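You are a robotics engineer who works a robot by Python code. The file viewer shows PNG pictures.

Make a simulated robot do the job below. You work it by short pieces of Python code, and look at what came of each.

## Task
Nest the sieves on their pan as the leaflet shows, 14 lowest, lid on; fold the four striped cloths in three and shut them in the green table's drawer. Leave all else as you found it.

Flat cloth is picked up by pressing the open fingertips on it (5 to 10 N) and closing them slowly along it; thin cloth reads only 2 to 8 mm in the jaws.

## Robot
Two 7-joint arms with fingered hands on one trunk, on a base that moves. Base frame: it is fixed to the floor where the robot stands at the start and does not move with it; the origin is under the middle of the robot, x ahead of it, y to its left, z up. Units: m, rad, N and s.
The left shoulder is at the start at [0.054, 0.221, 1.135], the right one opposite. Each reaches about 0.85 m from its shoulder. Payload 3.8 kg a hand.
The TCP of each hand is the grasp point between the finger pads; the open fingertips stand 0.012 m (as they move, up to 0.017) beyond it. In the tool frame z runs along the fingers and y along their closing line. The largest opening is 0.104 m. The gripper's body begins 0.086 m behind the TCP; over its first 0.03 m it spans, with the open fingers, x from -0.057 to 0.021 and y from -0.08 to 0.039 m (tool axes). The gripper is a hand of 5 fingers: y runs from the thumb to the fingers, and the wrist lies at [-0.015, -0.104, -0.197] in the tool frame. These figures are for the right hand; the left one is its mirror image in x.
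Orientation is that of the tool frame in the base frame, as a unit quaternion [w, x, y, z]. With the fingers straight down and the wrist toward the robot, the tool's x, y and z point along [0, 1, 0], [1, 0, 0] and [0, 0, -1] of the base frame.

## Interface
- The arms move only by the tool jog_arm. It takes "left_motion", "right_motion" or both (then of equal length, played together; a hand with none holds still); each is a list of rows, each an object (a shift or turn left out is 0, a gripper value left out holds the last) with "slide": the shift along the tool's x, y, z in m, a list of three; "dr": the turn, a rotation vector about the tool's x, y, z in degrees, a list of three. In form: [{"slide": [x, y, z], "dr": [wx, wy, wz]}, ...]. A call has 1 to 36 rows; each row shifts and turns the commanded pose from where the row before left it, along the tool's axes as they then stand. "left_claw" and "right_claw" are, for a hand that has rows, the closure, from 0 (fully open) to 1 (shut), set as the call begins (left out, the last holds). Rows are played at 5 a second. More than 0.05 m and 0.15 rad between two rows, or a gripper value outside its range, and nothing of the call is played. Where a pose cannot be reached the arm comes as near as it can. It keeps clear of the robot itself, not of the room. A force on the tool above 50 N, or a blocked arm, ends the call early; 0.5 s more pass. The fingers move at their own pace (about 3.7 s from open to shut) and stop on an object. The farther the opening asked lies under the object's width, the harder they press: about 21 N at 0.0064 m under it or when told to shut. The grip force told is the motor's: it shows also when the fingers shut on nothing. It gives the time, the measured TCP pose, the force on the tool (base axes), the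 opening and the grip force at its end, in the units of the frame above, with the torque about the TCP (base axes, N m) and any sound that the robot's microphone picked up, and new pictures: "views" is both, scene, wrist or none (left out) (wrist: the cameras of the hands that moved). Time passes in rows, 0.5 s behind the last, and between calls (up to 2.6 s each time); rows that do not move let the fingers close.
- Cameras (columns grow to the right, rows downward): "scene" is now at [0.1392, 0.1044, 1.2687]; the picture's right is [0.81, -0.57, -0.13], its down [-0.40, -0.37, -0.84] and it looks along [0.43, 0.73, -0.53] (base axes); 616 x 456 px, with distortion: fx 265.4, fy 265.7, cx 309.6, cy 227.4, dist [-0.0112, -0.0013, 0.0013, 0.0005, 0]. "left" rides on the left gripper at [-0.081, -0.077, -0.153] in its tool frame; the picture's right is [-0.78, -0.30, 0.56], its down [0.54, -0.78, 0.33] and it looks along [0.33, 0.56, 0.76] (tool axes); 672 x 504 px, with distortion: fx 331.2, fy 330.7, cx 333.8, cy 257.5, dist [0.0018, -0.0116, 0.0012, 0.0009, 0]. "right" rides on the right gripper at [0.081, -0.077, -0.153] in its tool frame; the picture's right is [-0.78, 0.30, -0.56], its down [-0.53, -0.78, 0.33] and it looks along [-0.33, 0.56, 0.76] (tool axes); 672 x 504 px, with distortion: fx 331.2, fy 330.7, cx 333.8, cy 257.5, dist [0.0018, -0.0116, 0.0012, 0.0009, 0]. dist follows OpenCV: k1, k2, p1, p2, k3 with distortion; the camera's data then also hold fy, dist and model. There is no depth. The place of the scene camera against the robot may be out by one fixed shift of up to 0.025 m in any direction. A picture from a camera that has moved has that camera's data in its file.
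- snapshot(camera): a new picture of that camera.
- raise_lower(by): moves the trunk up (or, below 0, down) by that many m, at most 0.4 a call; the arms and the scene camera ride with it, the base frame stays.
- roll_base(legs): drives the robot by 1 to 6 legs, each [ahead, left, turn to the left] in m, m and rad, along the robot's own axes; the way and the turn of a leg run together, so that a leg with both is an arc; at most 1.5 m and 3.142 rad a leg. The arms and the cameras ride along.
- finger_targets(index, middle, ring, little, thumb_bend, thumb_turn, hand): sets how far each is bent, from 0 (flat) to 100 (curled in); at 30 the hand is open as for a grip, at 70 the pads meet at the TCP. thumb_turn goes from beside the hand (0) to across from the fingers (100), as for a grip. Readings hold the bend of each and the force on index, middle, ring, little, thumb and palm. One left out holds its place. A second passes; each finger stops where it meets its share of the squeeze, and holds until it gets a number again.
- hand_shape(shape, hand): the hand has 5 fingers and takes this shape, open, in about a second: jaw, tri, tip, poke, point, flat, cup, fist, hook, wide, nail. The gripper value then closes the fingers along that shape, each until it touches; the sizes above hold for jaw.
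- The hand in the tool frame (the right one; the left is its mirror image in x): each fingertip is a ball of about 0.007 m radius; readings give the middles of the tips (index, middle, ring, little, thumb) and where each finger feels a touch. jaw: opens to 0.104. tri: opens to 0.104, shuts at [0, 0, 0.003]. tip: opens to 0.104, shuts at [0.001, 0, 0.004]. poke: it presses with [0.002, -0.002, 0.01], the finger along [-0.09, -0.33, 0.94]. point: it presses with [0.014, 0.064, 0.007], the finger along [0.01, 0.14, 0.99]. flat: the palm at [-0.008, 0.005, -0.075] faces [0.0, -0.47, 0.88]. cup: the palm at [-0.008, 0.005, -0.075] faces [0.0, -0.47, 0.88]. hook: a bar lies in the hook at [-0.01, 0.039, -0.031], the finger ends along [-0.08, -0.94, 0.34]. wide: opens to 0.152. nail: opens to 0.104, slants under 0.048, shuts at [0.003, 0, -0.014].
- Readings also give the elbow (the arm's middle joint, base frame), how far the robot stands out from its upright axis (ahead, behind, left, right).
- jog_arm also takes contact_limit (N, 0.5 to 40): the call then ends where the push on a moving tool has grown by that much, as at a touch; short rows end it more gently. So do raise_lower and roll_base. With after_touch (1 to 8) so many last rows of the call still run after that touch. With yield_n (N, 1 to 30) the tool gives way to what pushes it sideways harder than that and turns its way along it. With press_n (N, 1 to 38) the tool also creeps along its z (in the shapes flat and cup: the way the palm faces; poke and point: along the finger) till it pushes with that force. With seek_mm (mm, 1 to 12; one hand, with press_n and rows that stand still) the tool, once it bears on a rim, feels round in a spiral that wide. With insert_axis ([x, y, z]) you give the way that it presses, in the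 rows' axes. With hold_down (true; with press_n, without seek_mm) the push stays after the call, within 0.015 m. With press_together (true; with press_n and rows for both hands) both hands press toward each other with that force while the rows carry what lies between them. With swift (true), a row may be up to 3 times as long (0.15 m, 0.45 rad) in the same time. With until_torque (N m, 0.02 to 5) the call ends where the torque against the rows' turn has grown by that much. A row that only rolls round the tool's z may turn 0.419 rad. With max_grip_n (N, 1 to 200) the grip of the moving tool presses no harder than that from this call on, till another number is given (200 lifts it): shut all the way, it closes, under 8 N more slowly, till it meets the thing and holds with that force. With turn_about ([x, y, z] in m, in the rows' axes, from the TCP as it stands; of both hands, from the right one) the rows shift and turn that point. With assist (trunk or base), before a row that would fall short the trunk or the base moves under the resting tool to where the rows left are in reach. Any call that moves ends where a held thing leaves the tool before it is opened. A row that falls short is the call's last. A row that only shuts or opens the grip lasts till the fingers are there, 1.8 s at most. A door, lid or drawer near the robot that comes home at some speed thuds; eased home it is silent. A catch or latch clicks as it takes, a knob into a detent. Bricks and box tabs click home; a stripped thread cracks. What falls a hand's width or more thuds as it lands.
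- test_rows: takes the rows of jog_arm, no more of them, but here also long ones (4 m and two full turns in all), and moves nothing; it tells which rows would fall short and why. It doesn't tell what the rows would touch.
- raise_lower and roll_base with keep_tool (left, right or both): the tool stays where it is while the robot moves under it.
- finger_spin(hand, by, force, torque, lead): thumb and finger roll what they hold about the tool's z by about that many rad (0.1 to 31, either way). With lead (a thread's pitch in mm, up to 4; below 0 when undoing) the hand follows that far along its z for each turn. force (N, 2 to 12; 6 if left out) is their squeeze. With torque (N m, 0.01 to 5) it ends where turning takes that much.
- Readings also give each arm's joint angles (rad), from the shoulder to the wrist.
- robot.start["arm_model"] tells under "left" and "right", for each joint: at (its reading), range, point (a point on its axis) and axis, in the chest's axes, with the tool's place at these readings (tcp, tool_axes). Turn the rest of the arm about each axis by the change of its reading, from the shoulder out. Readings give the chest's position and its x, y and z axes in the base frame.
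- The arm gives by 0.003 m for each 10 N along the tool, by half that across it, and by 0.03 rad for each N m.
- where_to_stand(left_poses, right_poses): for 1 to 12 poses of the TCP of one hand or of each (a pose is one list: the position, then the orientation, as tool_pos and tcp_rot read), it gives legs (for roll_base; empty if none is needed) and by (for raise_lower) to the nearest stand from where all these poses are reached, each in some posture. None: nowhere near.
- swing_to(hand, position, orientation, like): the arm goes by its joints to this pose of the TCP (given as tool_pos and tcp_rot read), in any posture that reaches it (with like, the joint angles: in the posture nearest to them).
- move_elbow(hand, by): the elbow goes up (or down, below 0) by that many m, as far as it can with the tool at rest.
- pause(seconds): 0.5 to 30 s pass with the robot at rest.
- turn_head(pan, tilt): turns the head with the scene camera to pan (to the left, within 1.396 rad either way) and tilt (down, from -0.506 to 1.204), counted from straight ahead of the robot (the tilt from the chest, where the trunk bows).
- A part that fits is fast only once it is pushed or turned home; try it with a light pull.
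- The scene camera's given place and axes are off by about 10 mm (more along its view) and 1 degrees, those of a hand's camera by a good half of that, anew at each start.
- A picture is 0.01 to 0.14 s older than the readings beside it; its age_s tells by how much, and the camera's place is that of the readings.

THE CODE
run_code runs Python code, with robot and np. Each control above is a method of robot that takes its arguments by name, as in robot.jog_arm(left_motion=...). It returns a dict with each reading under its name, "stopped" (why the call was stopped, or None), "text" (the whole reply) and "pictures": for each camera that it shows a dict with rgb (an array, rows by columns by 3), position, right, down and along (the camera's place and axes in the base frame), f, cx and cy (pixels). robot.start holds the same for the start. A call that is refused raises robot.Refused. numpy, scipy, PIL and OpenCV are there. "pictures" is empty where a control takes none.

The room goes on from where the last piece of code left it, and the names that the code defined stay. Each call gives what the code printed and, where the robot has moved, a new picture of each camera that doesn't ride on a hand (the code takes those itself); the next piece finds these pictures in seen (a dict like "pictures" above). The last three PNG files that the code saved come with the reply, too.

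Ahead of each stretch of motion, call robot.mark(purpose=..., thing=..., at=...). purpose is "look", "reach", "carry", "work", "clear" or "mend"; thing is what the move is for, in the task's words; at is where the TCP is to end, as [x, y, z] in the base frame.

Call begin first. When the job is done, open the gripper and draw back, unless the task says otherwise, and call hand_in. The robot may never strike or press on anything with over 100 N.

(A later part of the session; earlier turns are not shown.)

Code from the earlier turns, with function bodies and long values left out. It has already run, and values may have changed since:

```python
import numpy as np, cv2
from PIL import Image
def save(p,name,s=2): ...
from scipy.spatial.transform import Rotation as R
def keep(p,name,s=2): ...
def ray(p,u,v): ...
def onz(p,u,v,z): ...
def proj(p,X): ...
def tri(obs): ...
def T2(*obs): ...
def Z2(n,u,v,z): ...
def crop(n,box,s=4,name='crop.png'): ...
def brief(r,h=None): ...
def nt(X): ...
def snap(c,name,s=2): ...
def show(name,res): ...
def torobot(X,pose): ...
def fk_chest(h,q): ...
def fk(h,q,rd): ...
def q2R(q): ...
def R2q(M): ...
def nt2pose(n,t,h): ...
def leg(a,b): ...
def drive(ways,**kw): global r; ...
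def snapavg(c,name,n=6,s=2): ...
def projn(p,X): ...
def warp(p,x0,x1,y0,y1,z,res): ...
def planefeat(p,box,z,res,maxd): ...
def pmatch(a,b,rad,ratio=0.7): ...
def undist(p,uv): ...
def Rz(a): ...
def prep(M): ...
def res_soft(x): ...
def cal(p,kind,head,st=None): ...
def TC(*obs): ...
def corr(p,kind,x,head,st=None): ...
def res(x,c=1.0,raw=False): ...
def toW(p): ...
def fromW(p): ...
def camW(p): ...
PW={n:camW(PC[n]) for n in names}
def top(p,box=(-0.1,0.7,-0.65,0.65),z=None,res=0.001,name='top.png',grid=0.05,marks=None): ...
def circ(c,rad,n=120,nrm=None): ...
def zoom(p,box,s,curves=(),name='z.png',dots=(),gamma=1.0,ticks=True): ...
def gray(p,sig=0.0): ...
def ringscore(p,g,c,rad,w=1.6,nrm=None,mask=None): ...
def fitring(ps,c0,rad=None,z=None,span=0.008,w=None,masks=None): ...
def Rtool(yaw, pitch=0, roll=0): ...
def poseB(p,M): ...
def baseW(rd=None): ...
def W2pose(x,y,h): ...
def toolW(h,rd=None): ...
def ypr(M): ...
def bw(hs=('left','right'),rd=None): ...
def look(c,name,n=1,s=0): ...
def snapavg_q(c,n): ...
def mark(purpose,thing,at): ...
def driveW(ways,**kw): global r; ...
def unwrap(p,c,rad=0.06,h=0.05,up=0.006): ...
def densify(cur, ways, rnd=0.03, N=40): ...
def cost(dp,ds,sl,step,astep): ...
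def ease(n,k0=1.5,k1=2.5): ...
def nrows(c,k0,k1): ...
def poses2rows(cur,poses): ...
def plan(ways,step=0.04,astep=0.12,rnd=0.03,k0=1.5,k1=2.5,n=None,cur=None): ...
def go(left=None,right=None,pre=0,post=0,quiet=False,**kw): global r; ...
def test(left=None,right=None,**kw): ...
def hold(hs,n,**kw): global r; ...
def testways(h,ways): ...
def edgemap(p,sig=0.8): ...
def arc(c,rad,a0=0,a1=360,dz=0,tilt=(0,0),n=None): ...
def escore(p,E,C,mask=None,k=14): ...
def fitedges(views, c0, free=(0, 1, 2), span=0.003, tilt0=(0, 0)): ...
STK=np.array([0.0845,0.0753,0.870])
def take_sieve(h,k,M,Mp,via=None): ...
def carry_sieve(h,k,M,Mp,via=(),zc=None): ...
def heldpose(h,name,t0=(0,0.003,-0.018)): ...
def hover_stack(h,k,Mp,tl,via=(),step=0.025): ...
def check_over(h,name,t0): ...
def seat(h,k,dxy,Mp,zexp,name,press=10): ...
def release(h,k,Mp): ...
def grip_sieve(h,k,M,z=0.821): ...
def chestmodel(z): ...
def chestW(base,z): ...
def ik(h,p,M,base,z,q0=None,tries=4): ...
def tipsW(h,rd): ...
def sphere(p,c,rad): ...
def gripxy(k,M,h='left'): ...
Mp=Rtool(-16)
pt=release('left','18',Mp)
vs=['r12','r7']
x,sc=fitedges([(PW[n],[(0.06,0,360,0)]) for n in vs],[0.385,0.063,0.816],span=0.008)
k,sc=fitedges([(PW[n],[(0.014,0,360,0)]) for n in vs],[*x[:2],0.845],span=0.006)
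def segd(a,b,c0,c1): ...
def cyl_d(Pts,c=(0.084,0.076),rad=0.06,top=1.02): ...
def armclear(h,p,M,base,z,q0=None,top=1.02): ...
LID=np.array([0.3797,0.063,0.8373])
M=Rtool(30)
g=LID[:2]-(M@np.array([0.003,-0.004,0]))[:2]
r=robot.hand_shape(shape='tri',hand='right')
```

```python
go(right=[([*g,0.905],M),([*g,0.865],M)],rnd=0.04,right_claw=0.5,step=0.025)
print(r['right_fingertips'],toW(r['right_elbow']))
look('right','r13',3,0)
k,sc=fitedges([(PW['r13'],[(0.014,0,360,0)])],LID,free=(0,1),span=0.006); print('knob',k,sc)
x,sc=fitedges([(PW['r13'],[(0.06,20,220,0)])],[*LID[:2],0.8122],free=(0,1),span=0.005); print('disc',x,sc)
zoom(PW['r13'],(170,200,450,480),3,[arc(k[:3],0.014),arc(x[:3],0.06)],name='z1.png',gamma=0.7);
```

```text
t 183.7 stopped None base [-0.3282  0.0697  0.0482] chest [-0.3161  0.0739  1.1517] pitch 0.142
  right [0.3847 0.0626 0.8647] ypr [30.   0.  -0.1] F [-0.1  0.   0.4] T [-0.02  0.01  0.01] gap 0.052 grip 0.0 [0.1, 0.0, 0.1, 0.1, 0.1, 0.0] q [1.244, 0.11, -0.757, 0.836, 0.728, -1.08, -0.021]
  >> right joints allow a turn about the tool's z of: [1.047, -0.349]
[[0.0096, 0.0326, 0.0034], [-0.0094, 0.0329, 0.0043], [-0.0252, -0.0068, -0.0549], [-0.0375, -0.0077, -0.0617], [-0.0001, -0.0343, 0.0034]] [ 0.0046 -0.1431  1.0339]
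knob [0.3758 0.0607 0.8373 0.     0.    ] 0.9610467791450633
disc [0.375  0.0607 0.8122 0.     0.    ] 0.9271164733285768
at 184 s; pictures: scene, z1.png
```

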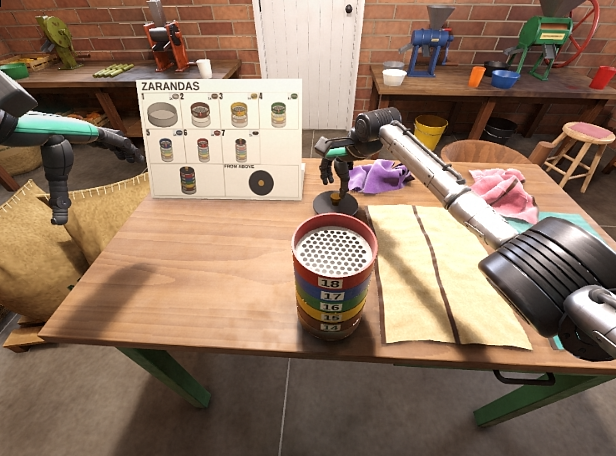

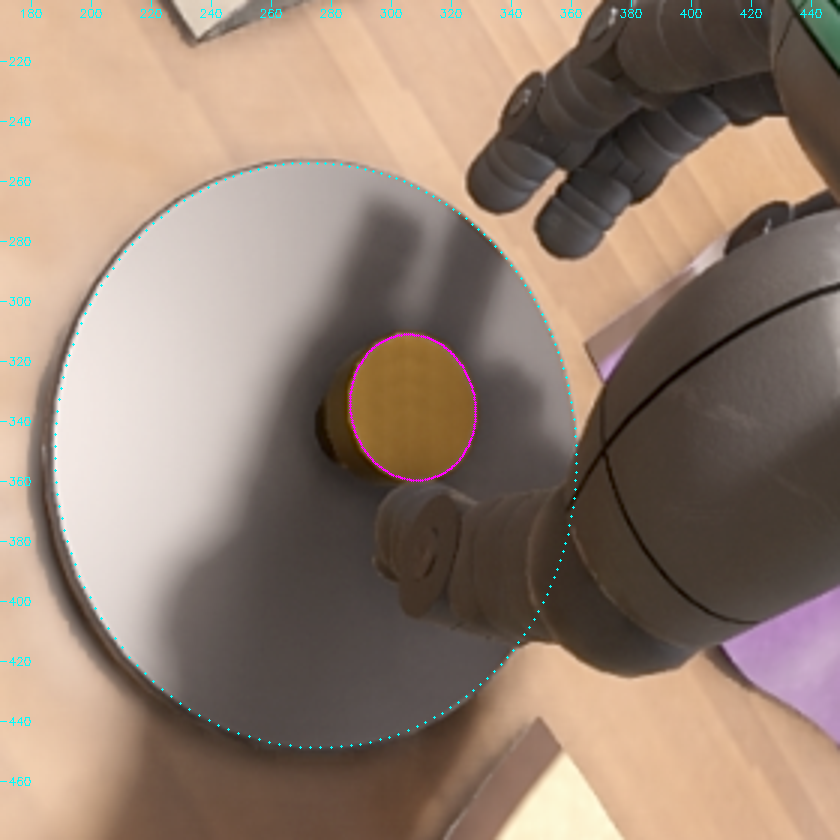

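```python
LID=np.array([0.3756,0.0607,0.8373]); g=LID[:2]-(M@np.array([0.0055,-0.003,0]))[:2]
go(right=[([*g,0.852],M),([*g,0.830],M)],rnd=0.008,step=0.015,max_grip_n=10,quiet=True)
hold('right',6,right_claw=0.88); print(r['right_fingertips'])
pt,Mt=toolW('right'); mark('carry','lid',[*STK[:2],1.01])
go(right=[(pt+[0,0,0.025],M)],step=0.009)
def lidpose(name):
    p=look('right',name,3,0); pt,Mt=toolW('right'); d=ypr(Mt)[0]-30
    x,sc=fitedges([(p,[(0.06,25+d,215+d,0)])],pt+Mt@np.array([0.0055,-0.003,0.0175]),free=(0,1,2),span=0.004)
    x2,sc2=fitedges([(p,[(0.06,25+d,215+d,0),(0.014,50+d,190+d,0.025)])],x[:3],free=(0,1,2,3,4),span=0.003)
    print('lid',x[:3],round(sc,2),'tool',Mt.T@(x[:3]-pt),'| tilt',x2[:3],np.degrees(x2[3:]),round(sc2,2))
    zoom(p,(150,190,450,480),3,[arc(x2[:3],0.06,tilt=x2[3:]),arc(x2[:3],0.014,dz=0.025,tilt=x2[3:])],name='z1.png',gamma=0.7); return x,x2
x,x2=lidpose('r14')
```

```text
t 187.6 stopped None base [-0.3282  0.0697  0.0482] chest [-0.3159  0.074   1.1517] pitch 0.142
  right [0.3805 0.0569 0.8307] ypr [30.   0.  -0.1] F [-0.5  0.2  0.5] T [-0.05 -0.05 -0.03] gap 0.0153 grip 9.5 [7.8, 2.3, 0.1, 0.0, 7.4, 0.1] q [1.189, 0.12, -0.761, 0.834, 0.716, -1.025, -0.035]
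  >> left_mean force: [-0.65, -0.18, -0.1]
  >> right_mean force: [0.54, -0.03, 0.53]
  >> right_touch: [[0.0076, 0.0138, -0.0012], [-0.0053, 0.0105, -0.0031], -, -, [0.0011, -0.0123, -0.002]]
  >> right joints allow a turn about the tool's z of: [1.047, -0.349]
[[0.0079, 0.0152, 0.0038], [-0.0096, 0.0103, 0.0017], [-0.0247, -0.0048, -0.0653], [-0.0374, -0.0061, -0.0708], [-0.0014, -0.0143, 0.0018]]
t 189.0 stopped None base [-0.3282  0.0697  0.0482] chest [-0.3159  0.074   1.1517] pitch 0.142
  right [0.381  0.057  0.8559] ypr [30.   0.  -0.1] F [-0.3  0.3 -1.4] T [-0.04 -0.06 -0.04] gap 0.0156 grip 9.9 [8.2, 2.0, 0.0, 0.0, 7.6, 0.0] q [1.213, 0.129, -0.75, 0.874, 0.717, -1.08, -0.019]
  >> right_touch: [[0.0082, 0.014, -0.0004], [-0.0048, 0.01, -0.0034], -, -, [0.0021, -0.0128, -0.0031]]
  >> right joints allow a turn about the tool's z of: [1.222, -0.349]
lid [0.3775 0.0641 0.8405] 0.91 tool [0.0079 0.0005 0.0154] | tilt [0.3761 0.0637 0.8445] [-2.0354  0.885 ] 0.93
at 189 s; pictures: scene, z1.png
```

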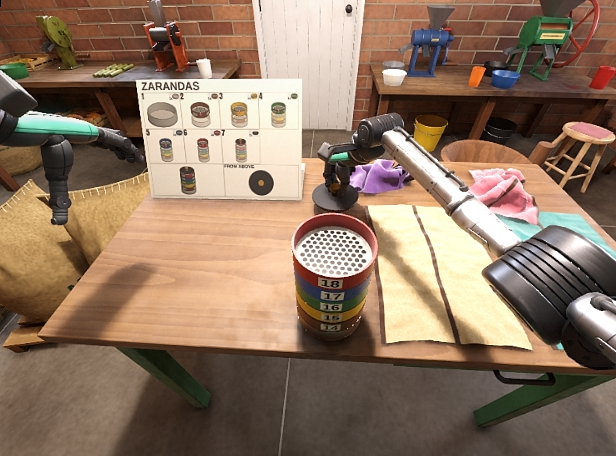

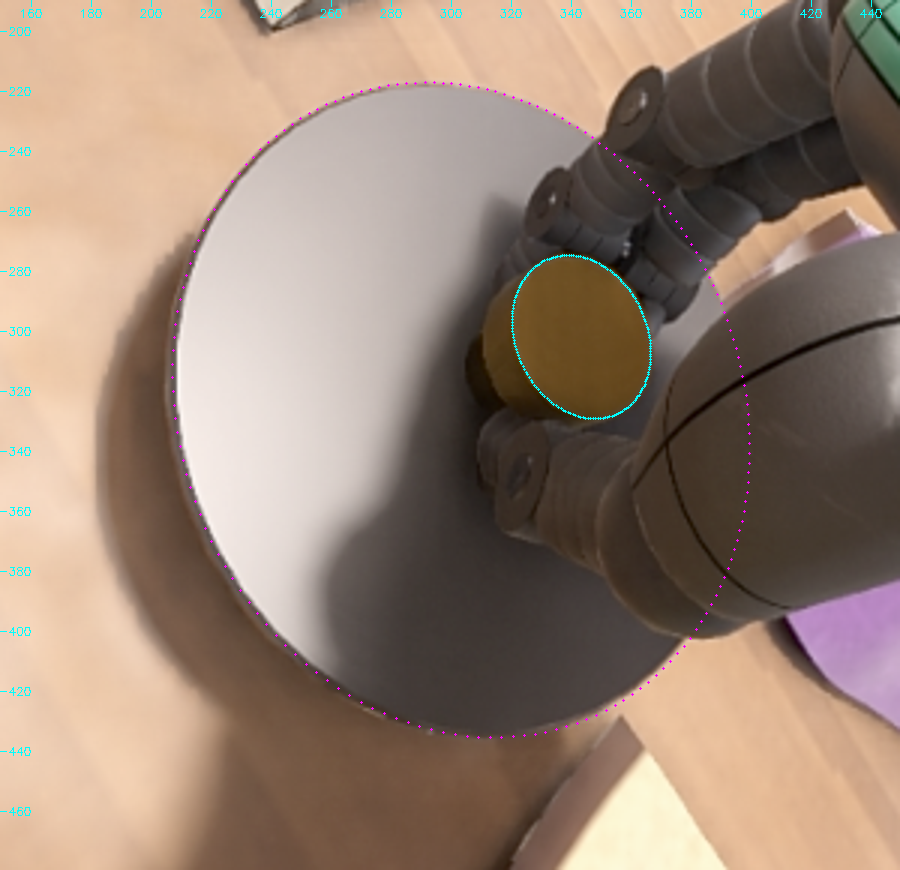

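```python
Mp=Rtool(30); tgt=STK[:2]-(Mp@np.array([0.0075,0.0,0]))[:2]
W_=[([0.33,0.04,0.95],M),([0.26,0.04,1.05],M),([*tgt,1.05],Mp),([*tgt,1.03],Mp)]
o=test(right=W_,step=0.03,rnd=0.05)
if 'every row' in o['text']:
    go(right=W_,step=0.03,rnd=0.05,k0=2)
    x,x2=lidpose('r15'); p=PW['r15']
    xp,sc=fitedges([(p,[(0.06,100,185,0),(0.057,100,185,0),(0.06,100,185,-0.03)])],STK,free=(0,1),span=0.004); print('stack',xp,sc)
    zoom(p,(150,190,450,480),3,[arc(x2[:3],0.06,tilt=x2[3:]),arc(xp[:3],0.06,80,210),arc(xp[:3],0.06,80,210,dz=-0.03)],name='z1.png',gamma=0.7)
    s=look('scene','s20',2,0); u,v=projn(s,STK)[0]; zoom(s,(u-60,v-70,u+60,v+70),6,name='z2.png',gamma=0.7)
```

```text
16 rows: every row is in reach
right fingertips at the last pose, as now bent (base frame): [[0.866, 0.565, 1.027], [0.856, 0.581, 1.029], [0.855, 0.603, 1.096], [0.847, 0.613, 1.101], [0.88, 0.593, 1.029]]
t 192.6 stopped None base [-0.3282  0.0697  0.0482] chest [-0.316   0.0738  1.152 ] pitch 0.142
  right [0.0873 0.0695 1.0309] ypr [29.9  0.   0.5] F [-0.4  0.1 -1. ] T [-0.05 -0.03 -0.02] gap 0.0156 grip 10.0 [9.2, 2.1, 0.0, 0.0, 8.4, 0.0] q [1.272, 0.586, -0.878, 2.262, 0.984, -1.745, 0.859]
  >> right_touch: [[0.0074, 0.0134, 0.0002], [-0.0051, 0.0084, -0.0034], -, -, [0.0028, -0.0133, -0.0035]]
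  >> right joints allow a turn about the tool's z of: [2.618, -3.665]
lid [0.0841 0.0756 1.0148] 0.87 tool [0.0067 0.0003 0.0162] | tilt [0.083  0.0763 1.0181] [-2.4379  0.8285] 0.91
stack [0.0824 0.0772 0.99   0.     0.    ] 0.8946653203594178
at 193 s; pictures: scene, z1.png, z2.png
```

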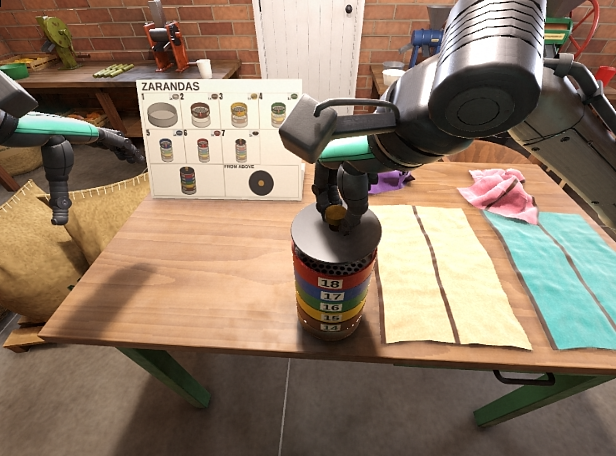

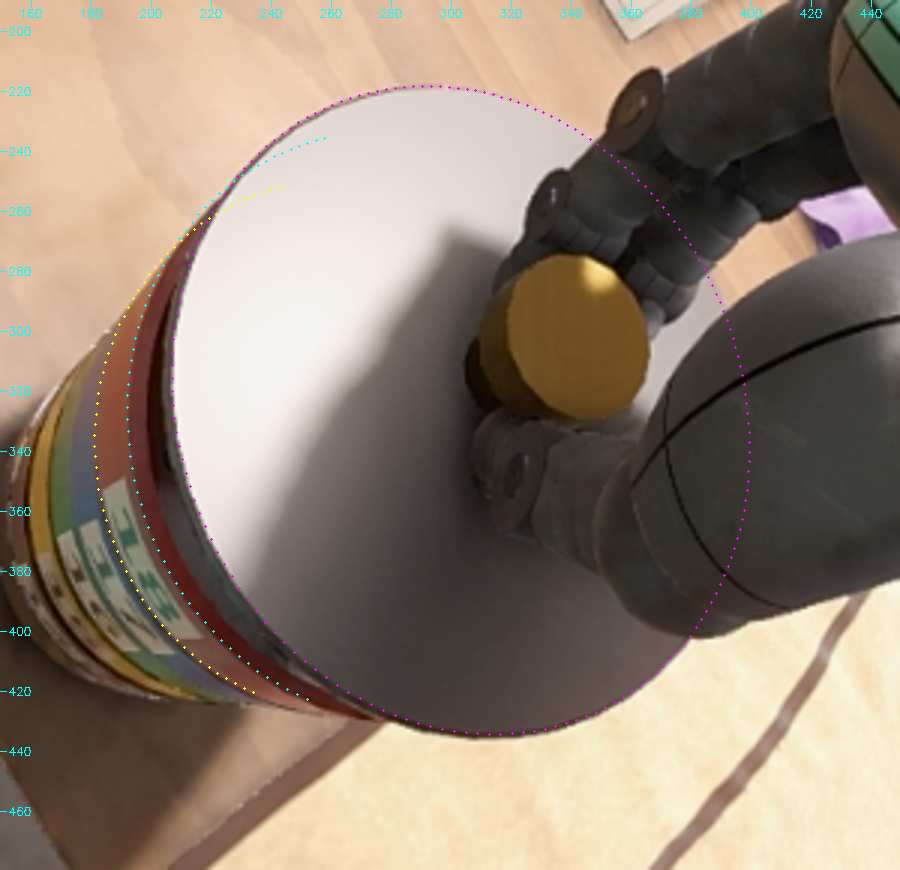

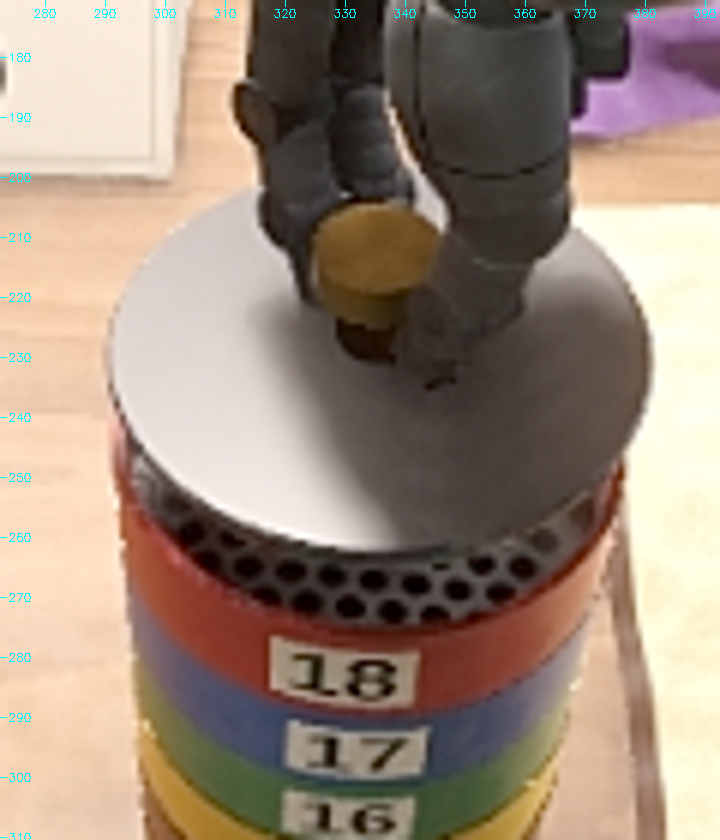

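```python
Mp=R.from_rotvec(np.radians([1.8,-0.4,0])).as_matrix()@Rtool(30)
pt,Mt=toolW('right'); q=pt[:2]+[-0.0008,0.001]
mark('carry','lid',[*q,1.007])
go(right=[([*q,1.02],Mp),([*q,0.998],Mp)],step=0.004,astep=0.015,rnd=0.003,contact_limit=5,k0=1,k1=1)
x,x2=lidpose('r16')
s=look('scene','s21',2,0); u,v=projn(s,STK)[0]; zoom(s,(u-60,v-70,u+60,v+70),6,name='z2.png',gamma=0.7);
```

```text
t 194.9 stopped stopped in row 9 (right hand): the force on the tool changed by as much as was asked; the commanded pose now lies on the row's line, as far along as the tool got base [-0.3281  0.0698  0.0482] chest [-0.3161  0.0739  1.1519] pitch 0.142
  right [0.0871 0.07   1.0054] ypr [29.9  0.9  1.1] F [-0.1  0.1  0.3] T [-0.07  0.07 -0.01] gap 0.0143 grip 10.3 [8.1, 2.5, 0.0, 0.1, 11.1, 0.0] q [1.203, 0.623, -0.904, 2.295, 0.92, -1.681, 0.86]
  >> right_touch: [[0.0087, 0.0143, -0.0015], [-0.005, 0.0098, -0.0042], -, -, [0.0036, -0.014, 0.0009]]
  >> right joints allow a turn about the tool's z of: [2.618, -3.84]
  >> stopped in row 9 (right hand): the force on the tool changed by as much as was asked; the commanded pose now lies on the row's line, as far along as the tool got
lid [0.0838 0.0767 0.9918] 0.86 tool [0.0072 0.0002 0.0137] | tilt [0.0836 0.0766 0.9927] [-0.8407 -0.2403] 0.92
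at 195 s; pictures: scene, z1.png, z2.png
```

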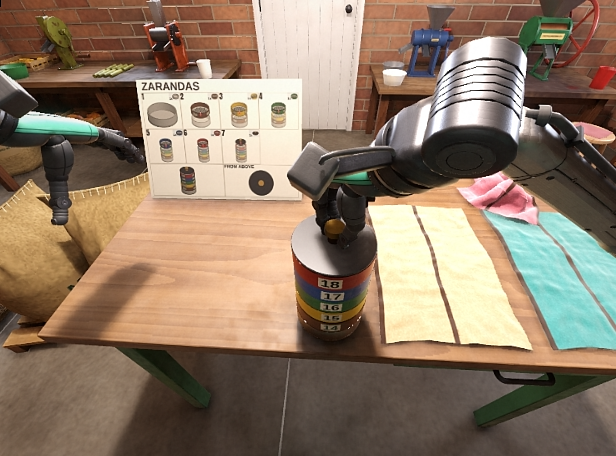

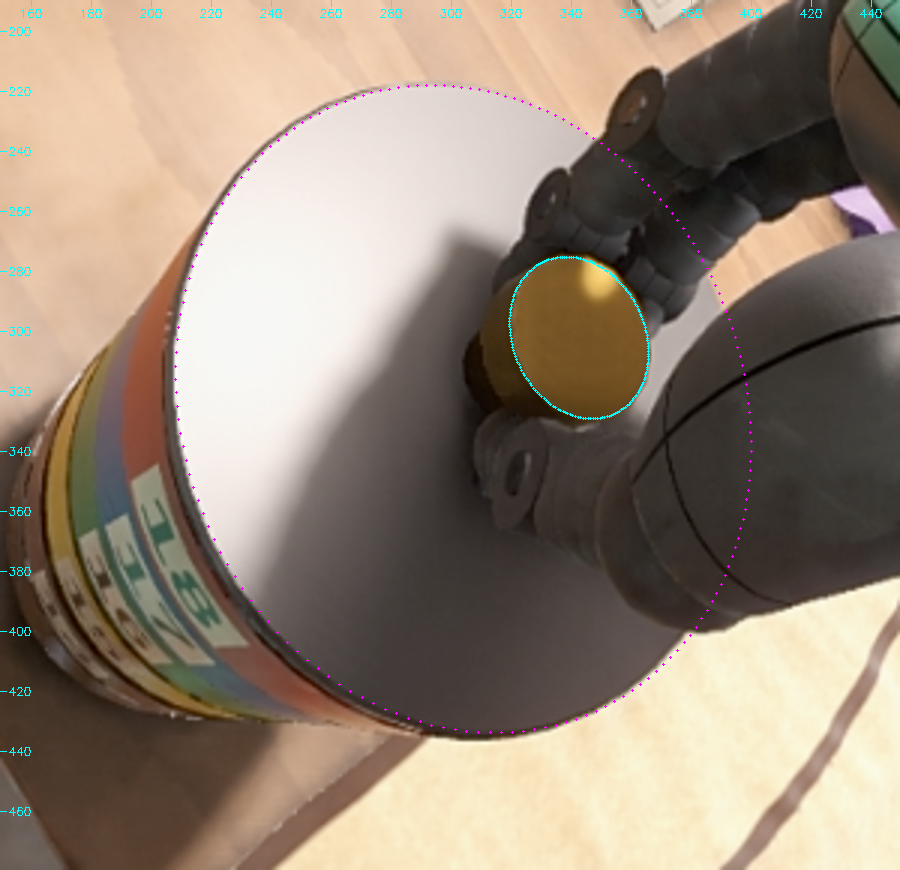

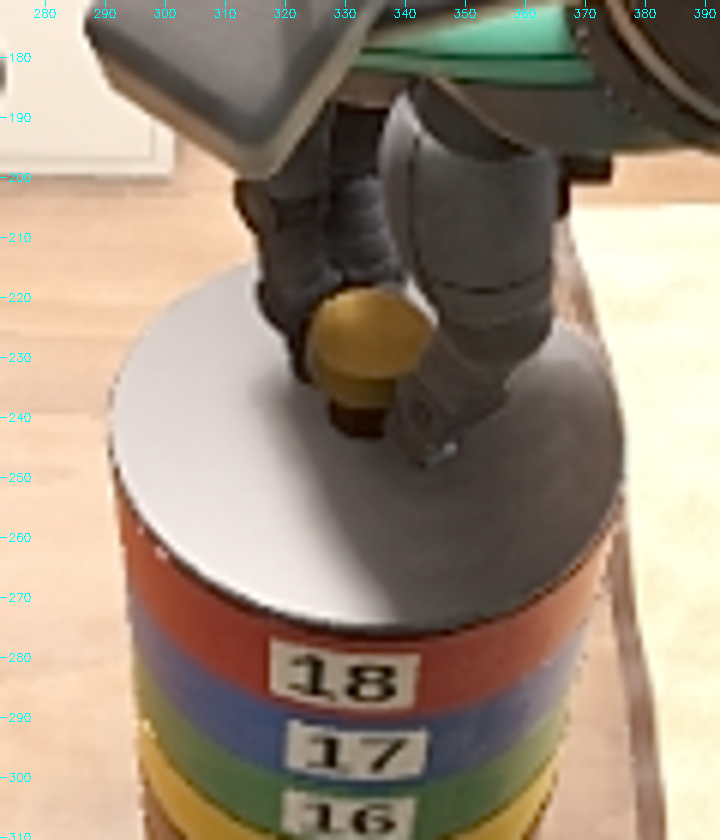

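```python
mark('work','lid',[*q,1.002])
hold('right',9,press_n=18)
x,x2=lidpose('r17')
```

```text
t 197.1 stopped None base [-0.3282  0.0697  0.0482] chest [-0.3177  0.0738  1.1521] pitch 0.141
  right [0.0865 0.0708 1.0048] ypr [29.9  1.3  1.3] F [-0.5  0.1 15.6] T [0.07 0.15 0.04] gap 0.017 grip 10.3 [13.3, 2.7, 0.1, 0.0, 17.7, 0.0] q [1.194, 0.627, -0.904, 2.297, 0.911, -1.67, 0.86]
  >> left_mean force: [-0.61, -0.23, 0.03]
  >> right_mean force: [0.04, 0.54, 14.43]
  >> right_touch: [[0.0068, 0.0143, 0.0044], [-0.0059, 0.0101, -0.0041], -, -, [0.0031, -0.0156, 0.0058]]
  >> right joints allow a turn about the tool's z of: [2.618, -3.84]
lid [0.0834 0.0769 0.9912] 0.87 tool [0.0065 0.0001 0.0137] | tilt [0.0825 0.0766 0.9938] [-1.4554  0.006 ] 0.92
at 197 s; pictures: scene, z1.png
```

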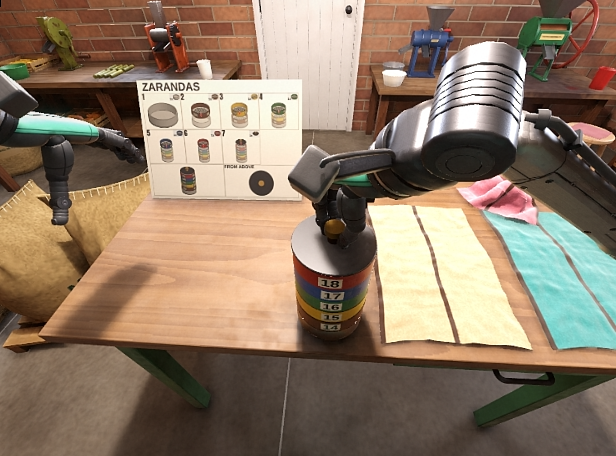

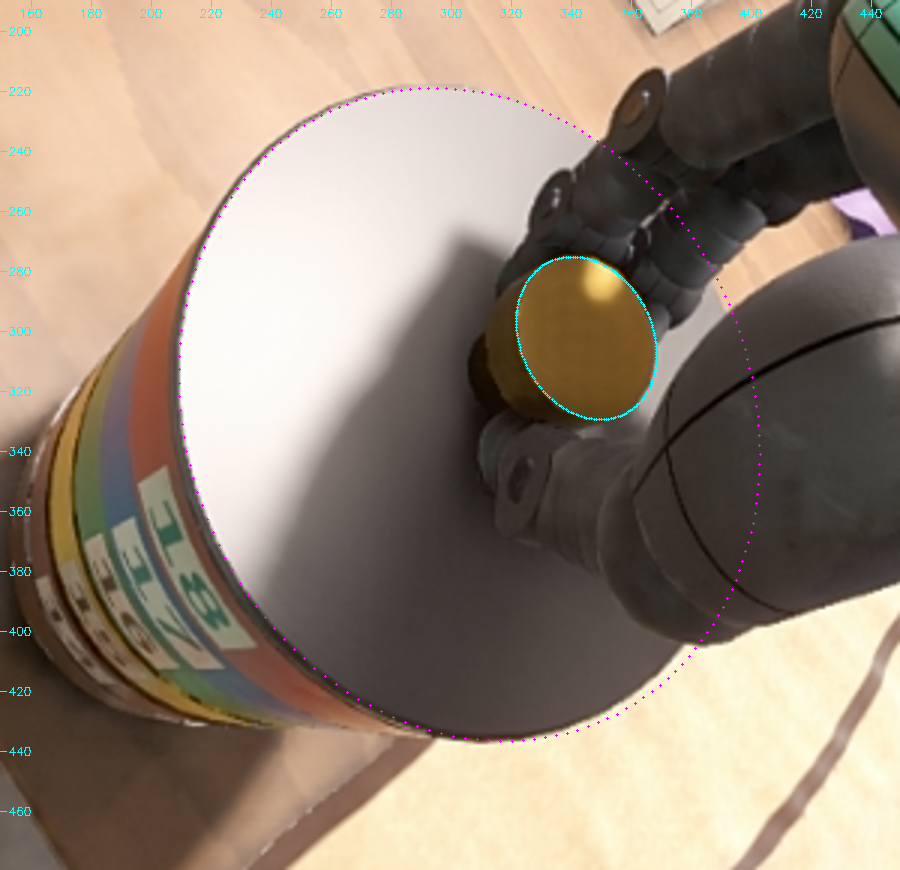

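```python
pt,Mt=toolW('right'); mark('clear','lid',[0.2,-0.25,0.98])
go(right=[(pt+[0,0,0.002],Mt)],right_claw=0.45,n=1,post=4,max_grip_n=200,quiet=True); print(r['right_finger_gap'],r['right_finger forces'])
go(right=[([*pt[:2],1.06],Mp),([0.13,-0.08,1.06],Rtool(25)),([0.20,-0.27,0.99],Rtool(20))],rnd=0.04)
look('scene','s22',3,2); look('right','r18',3,2)
zoom(PW['r4'],(0,120,340,360),4,name='z1.png',gamma=0.45)
for x_ in (0.62,0.7,0.8):
    print(x_,robot.where_to_stand(right_poses=[poseB([x_,-0.2,0.83],Rtool(0))],left_poses=[poseB([x_,0.1,0.83],Rtool(0))])['text'])
```

```text
0.0697 [1.8, 6.5, 0.0, 0.0, 1.2, 0.0]
t 202.1 stopped None base [-0.3282  0.0697  0.0482] chest [-0.3163  0.0735  1.1523] pitch 0.142
  right [ 0.201  -0.2693  0.9844] ypr [20.2 -0.5 -0.1] F [-0.2 -0.1  0. ] T [ 0.02 -0.04  0.01] gap 0.0554 grip 0.1 [0.1, 0.0, 0.0, 0.1, 0.1, 0.0] q [0.723, 1.381, -0.384, 1.878, 1.424, -1.178, 0.087]
  >> right joints allow a turn about the tool's z of: [3.142, -2.793]
0.62 legs: [[1.2, 0.0, 0.0]]
by: 0.0
0.7 legs: [[1.2, -0.225, 0.0]]
by: 0.0
0.8 legs: [[1.2, 0.15, 0.0], [0.0, 0.0, -1.571]]
by: 0.0
at 202 s; pictures: scene, s22.png, r18.png, z1.png
```

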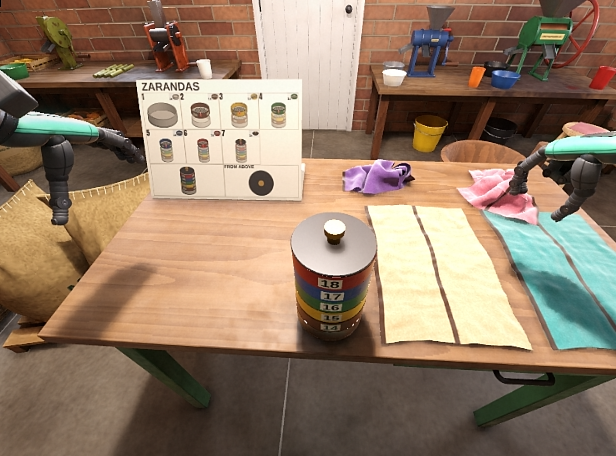

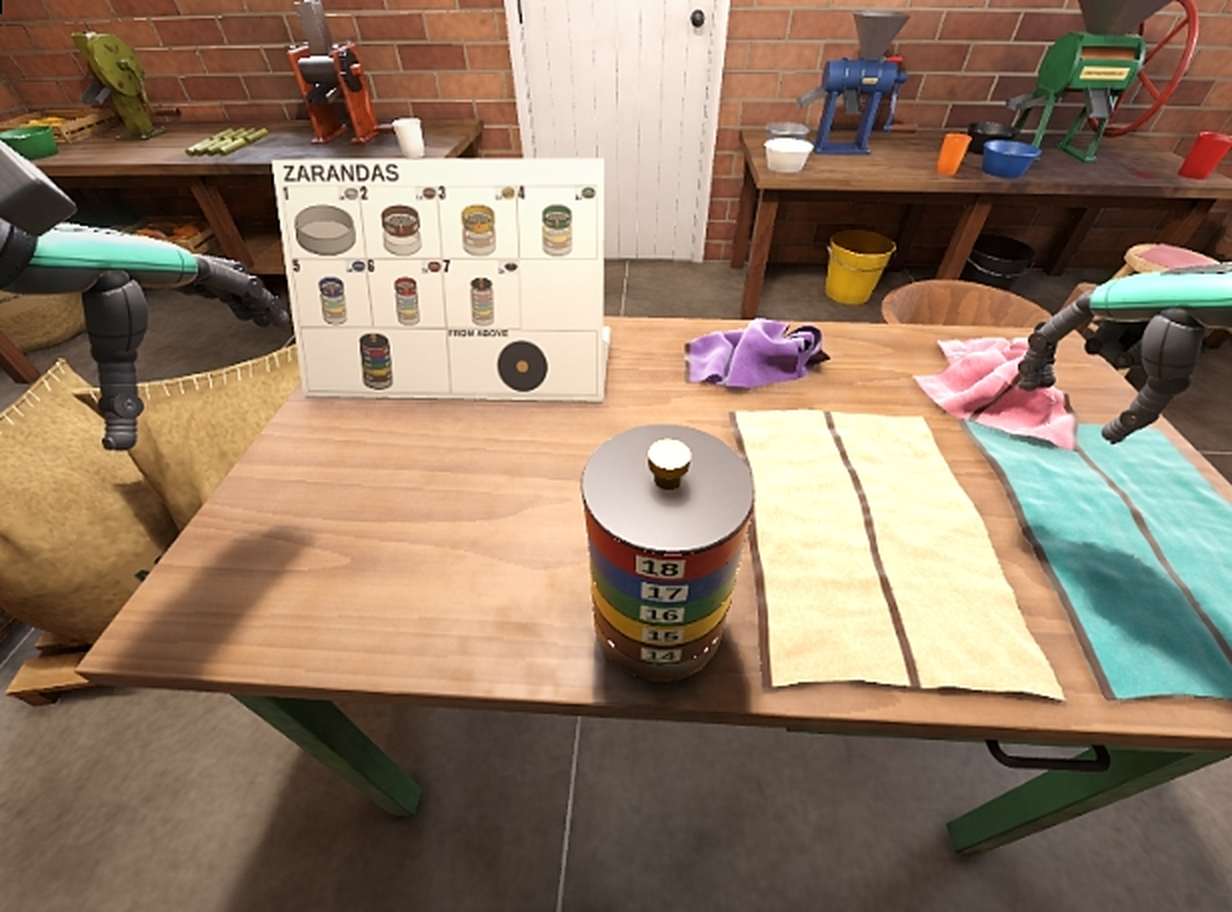

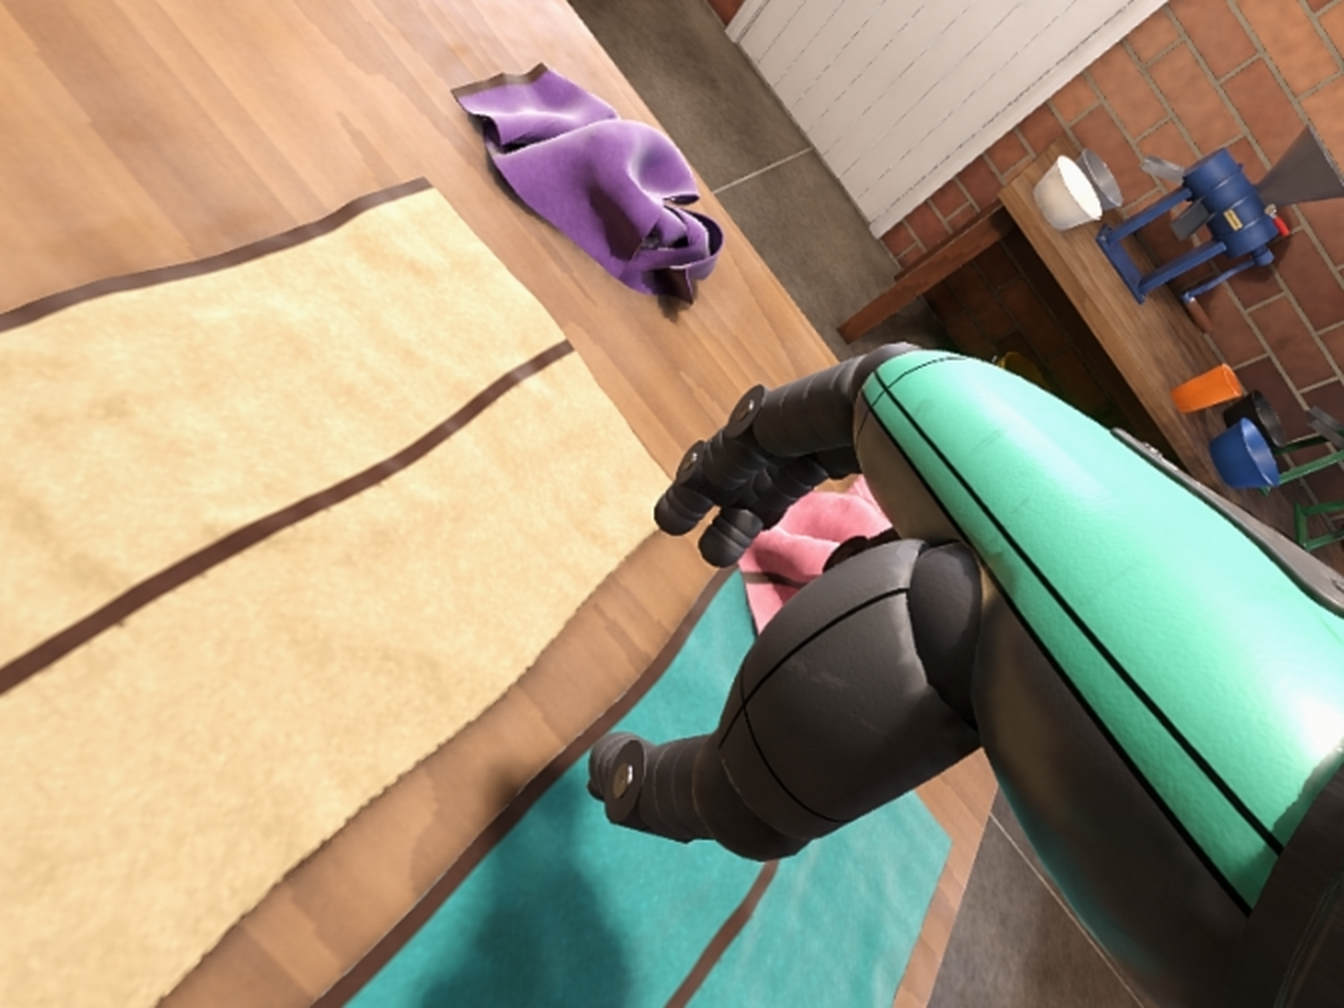

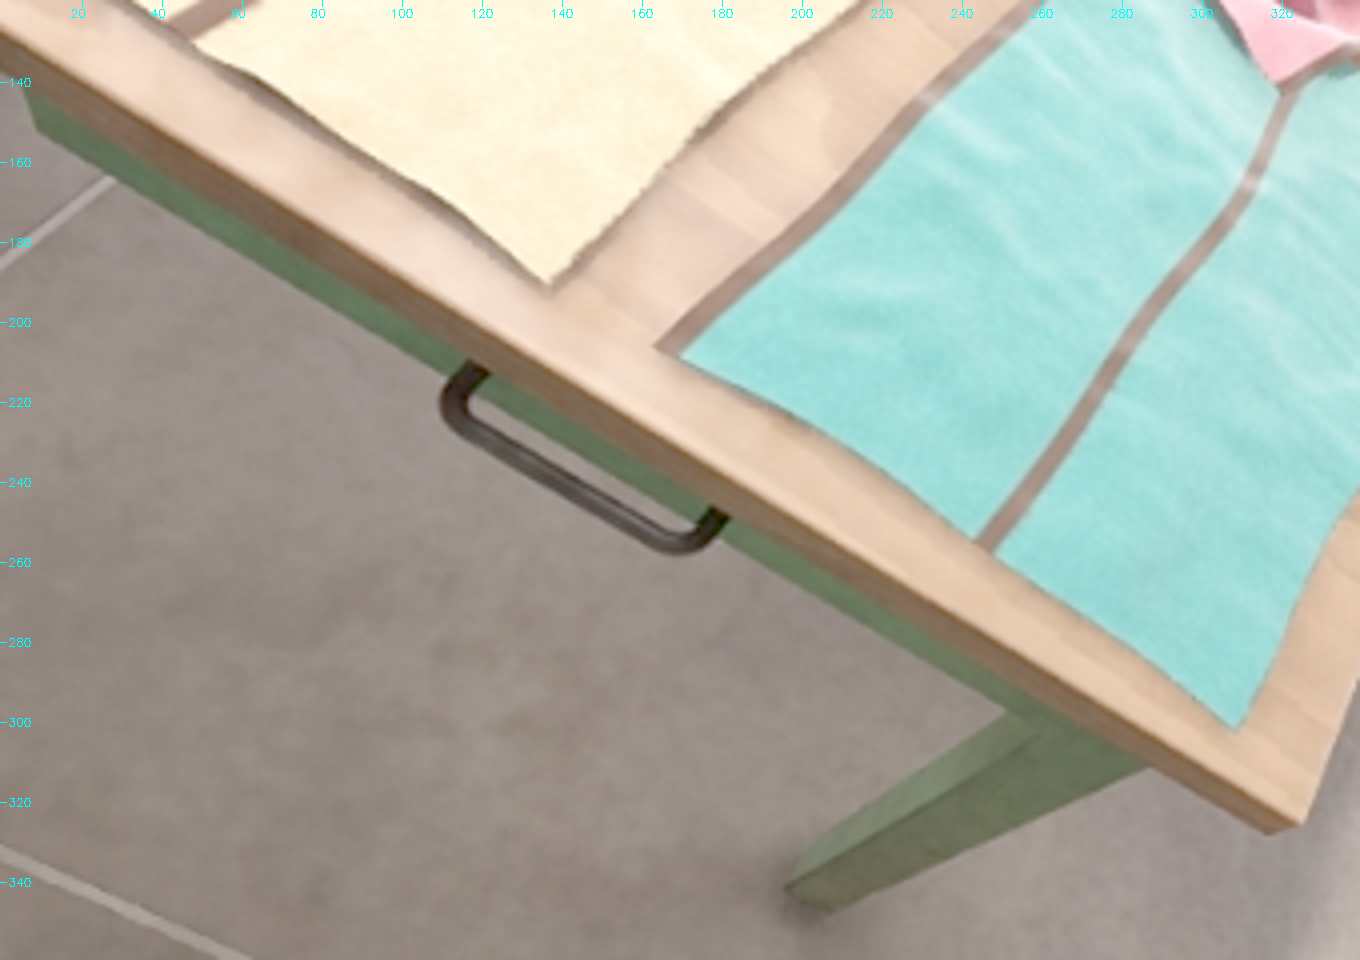

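```python
def TW(*obs): 
    X,e=tri([(PW[n],u,v) for n,u,v in obs]); return X,e
zoom(PW['s8'],(320,315,510,365),7,name='z1.png',gamma=0.45)
a=zoom(PW['r7'],(225,50,405,230),4,name=None,gamma=0.7); b=zoom(PW['r18'],(215,20,375,170),4,name=None,gamma=0.7)
b=np.pad(b,((0,a.shape[0]-b.shape[0]),(0,0),(0,0))); Image.fromarray(np.hstack([a,b])).save('z2.png')
a=zoom(PW['s4'],(505,320,616,420),6,name=None,gamma=0.7); b=zoom(PW['s0'],(275,220,365,280),7,name=None,gamma=0.7)
b=np.pad(b,((0,a.shape[0]-b.shape[0]),(0,0),(0,0))); Image.fromarray(np.hstack([a,b])).save('z3.png')
print(TW(('r4',9,151),('s8',333.5,342.5)))
```

```text
(array([ 0.0395, -0.0673,  0.6544]), [0.0022, 0.0022])
at 202 s; pictures: z1.png, z2.png, z3.png
```

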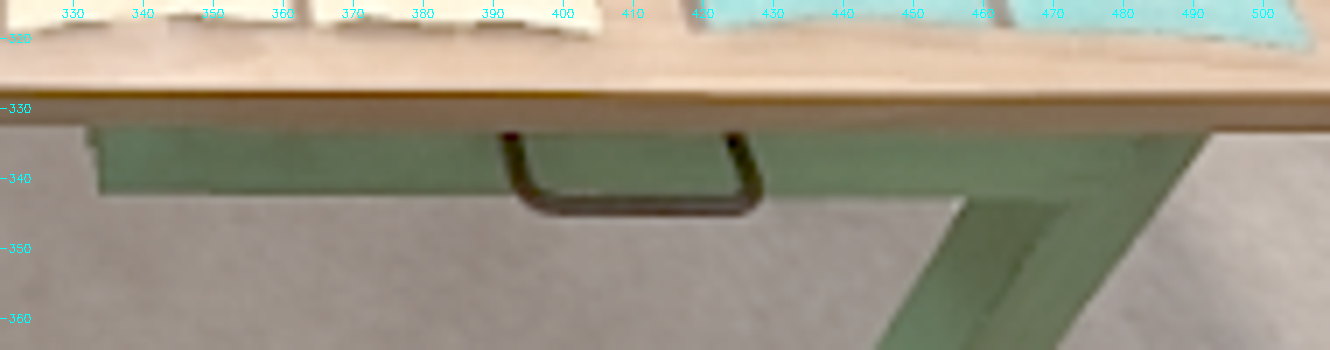

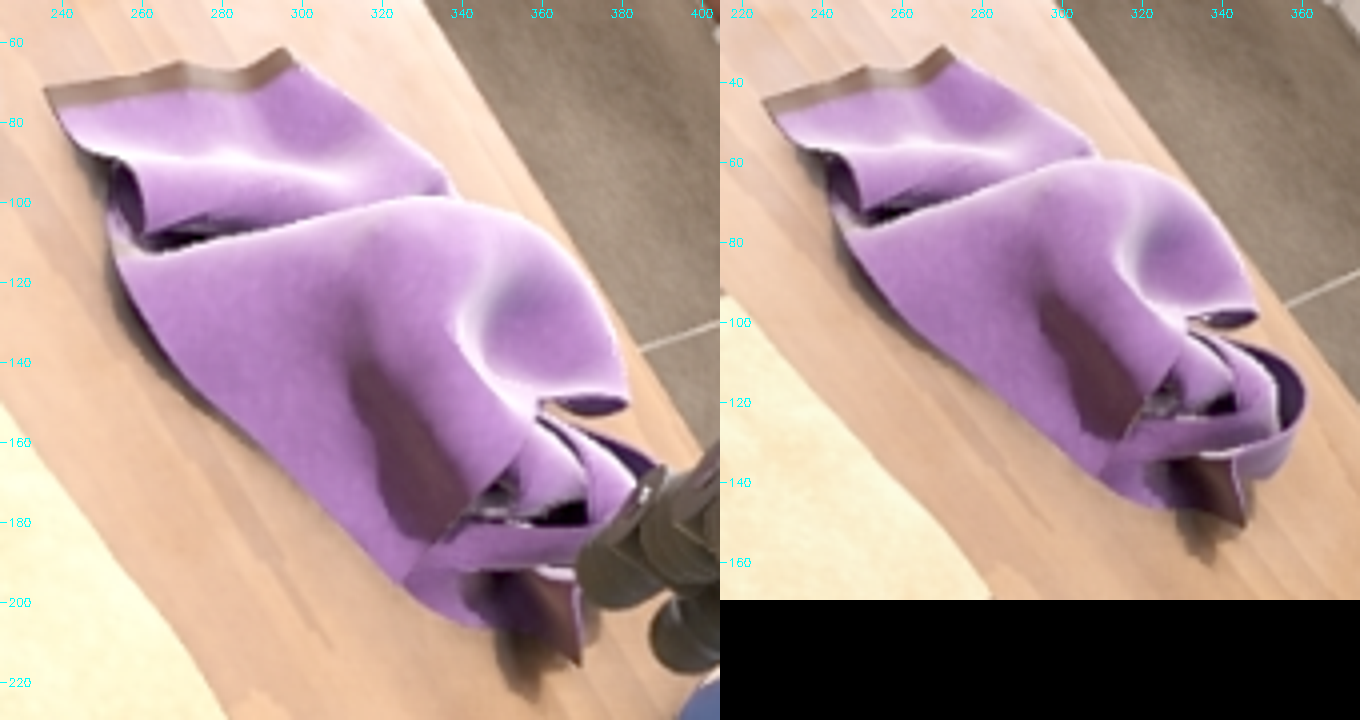

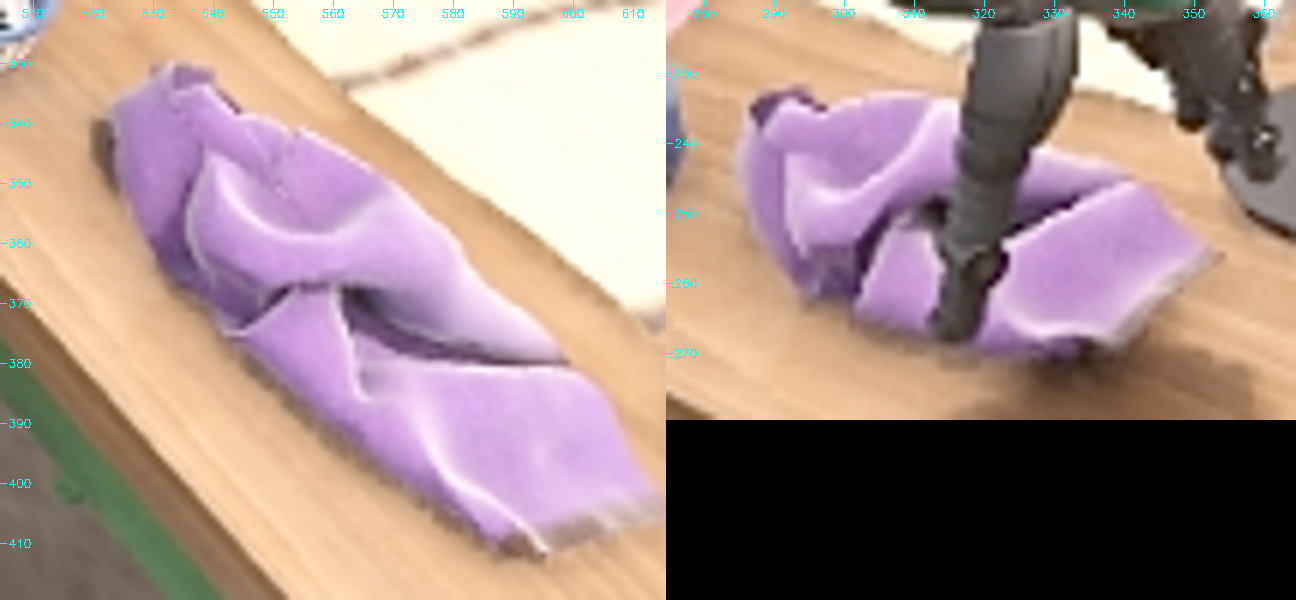

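```python
mark('reach','teal cloth',[0.045,-0.34,0.81])
go(left=[([0.14,0.38,1.09],Rtool(-15)),([0.14,0.30,1.11],Rtool(-20))],quiet=True)
r=robot.hand_shape(shape='jaw',hand='left'); r=robot.hand_shape(shape='jaw',hand='right')
def linksW(h,rd=None):
    rd=rd or r; p,Mx,pts=fk(h,rd[h+'_joint angles'],rd); return np.array([toW(q) for q in pts])
print(linksW('left'))
```

```text
[[-0.2848  0.2271  1.1469]
 [-0.2884  0.2961  1.1469]
 [-0.2465  0.3704  1.1269]
 [-0.1266  0.536   1.0976]
 [-0.0559  0.4891  1.1664]
 [ 0.0456  0.3498  1.3079]
 [ 0.0769  0.3385  1.264 ]]
at 206 s; pictures: scene
```

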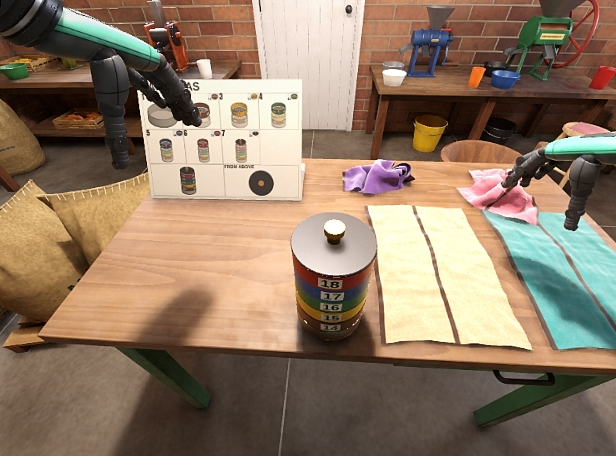

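```python
driveW([(-0.38,-0.42,0)]); bw()
look('scene','s23',3,2); look('left','l28',3,2)
top(PW['s23'],box=(-0.1,0.66,-0.68,0.15),res=0.0008,name='t1.png');
```

```text
t 209.2 stopped None base [-0.3802 -0.4275 -0.0008] chest [-0.3689 -0.4268  1.1522] pitch 0.142
  left [ 0.0977 -0.2228  1.1101] ypr [-22.7   0.2  -0.2] F [ 0.8  0.1 -0.1] T [-0.01  0.1  -0.04] gap 0.1013 grip 0.0 [0.1, 0.0, 0.1, 0.0, 0.1, 0.0] q [1.297, 0.967, -0.564, 2.046, 1.314, -1.689, 0.452]
  right [ 0.1311 -0.7951  0.9841] ypr [17.3 -0.5 -0.1] F [-0.2  0.1 -0.1] T [-0.01 -0.04 -0.02] gap 0.104 grip 0.0 [0.1, 0.0, 0.1, 0.1, 0.1, 0.0] q [0.723, 1.381, -0.384, 1.876, 1.424, -1.176, 0.086]
at 209 s; pictures: scene, s23.png, l28.png, t1.png
```

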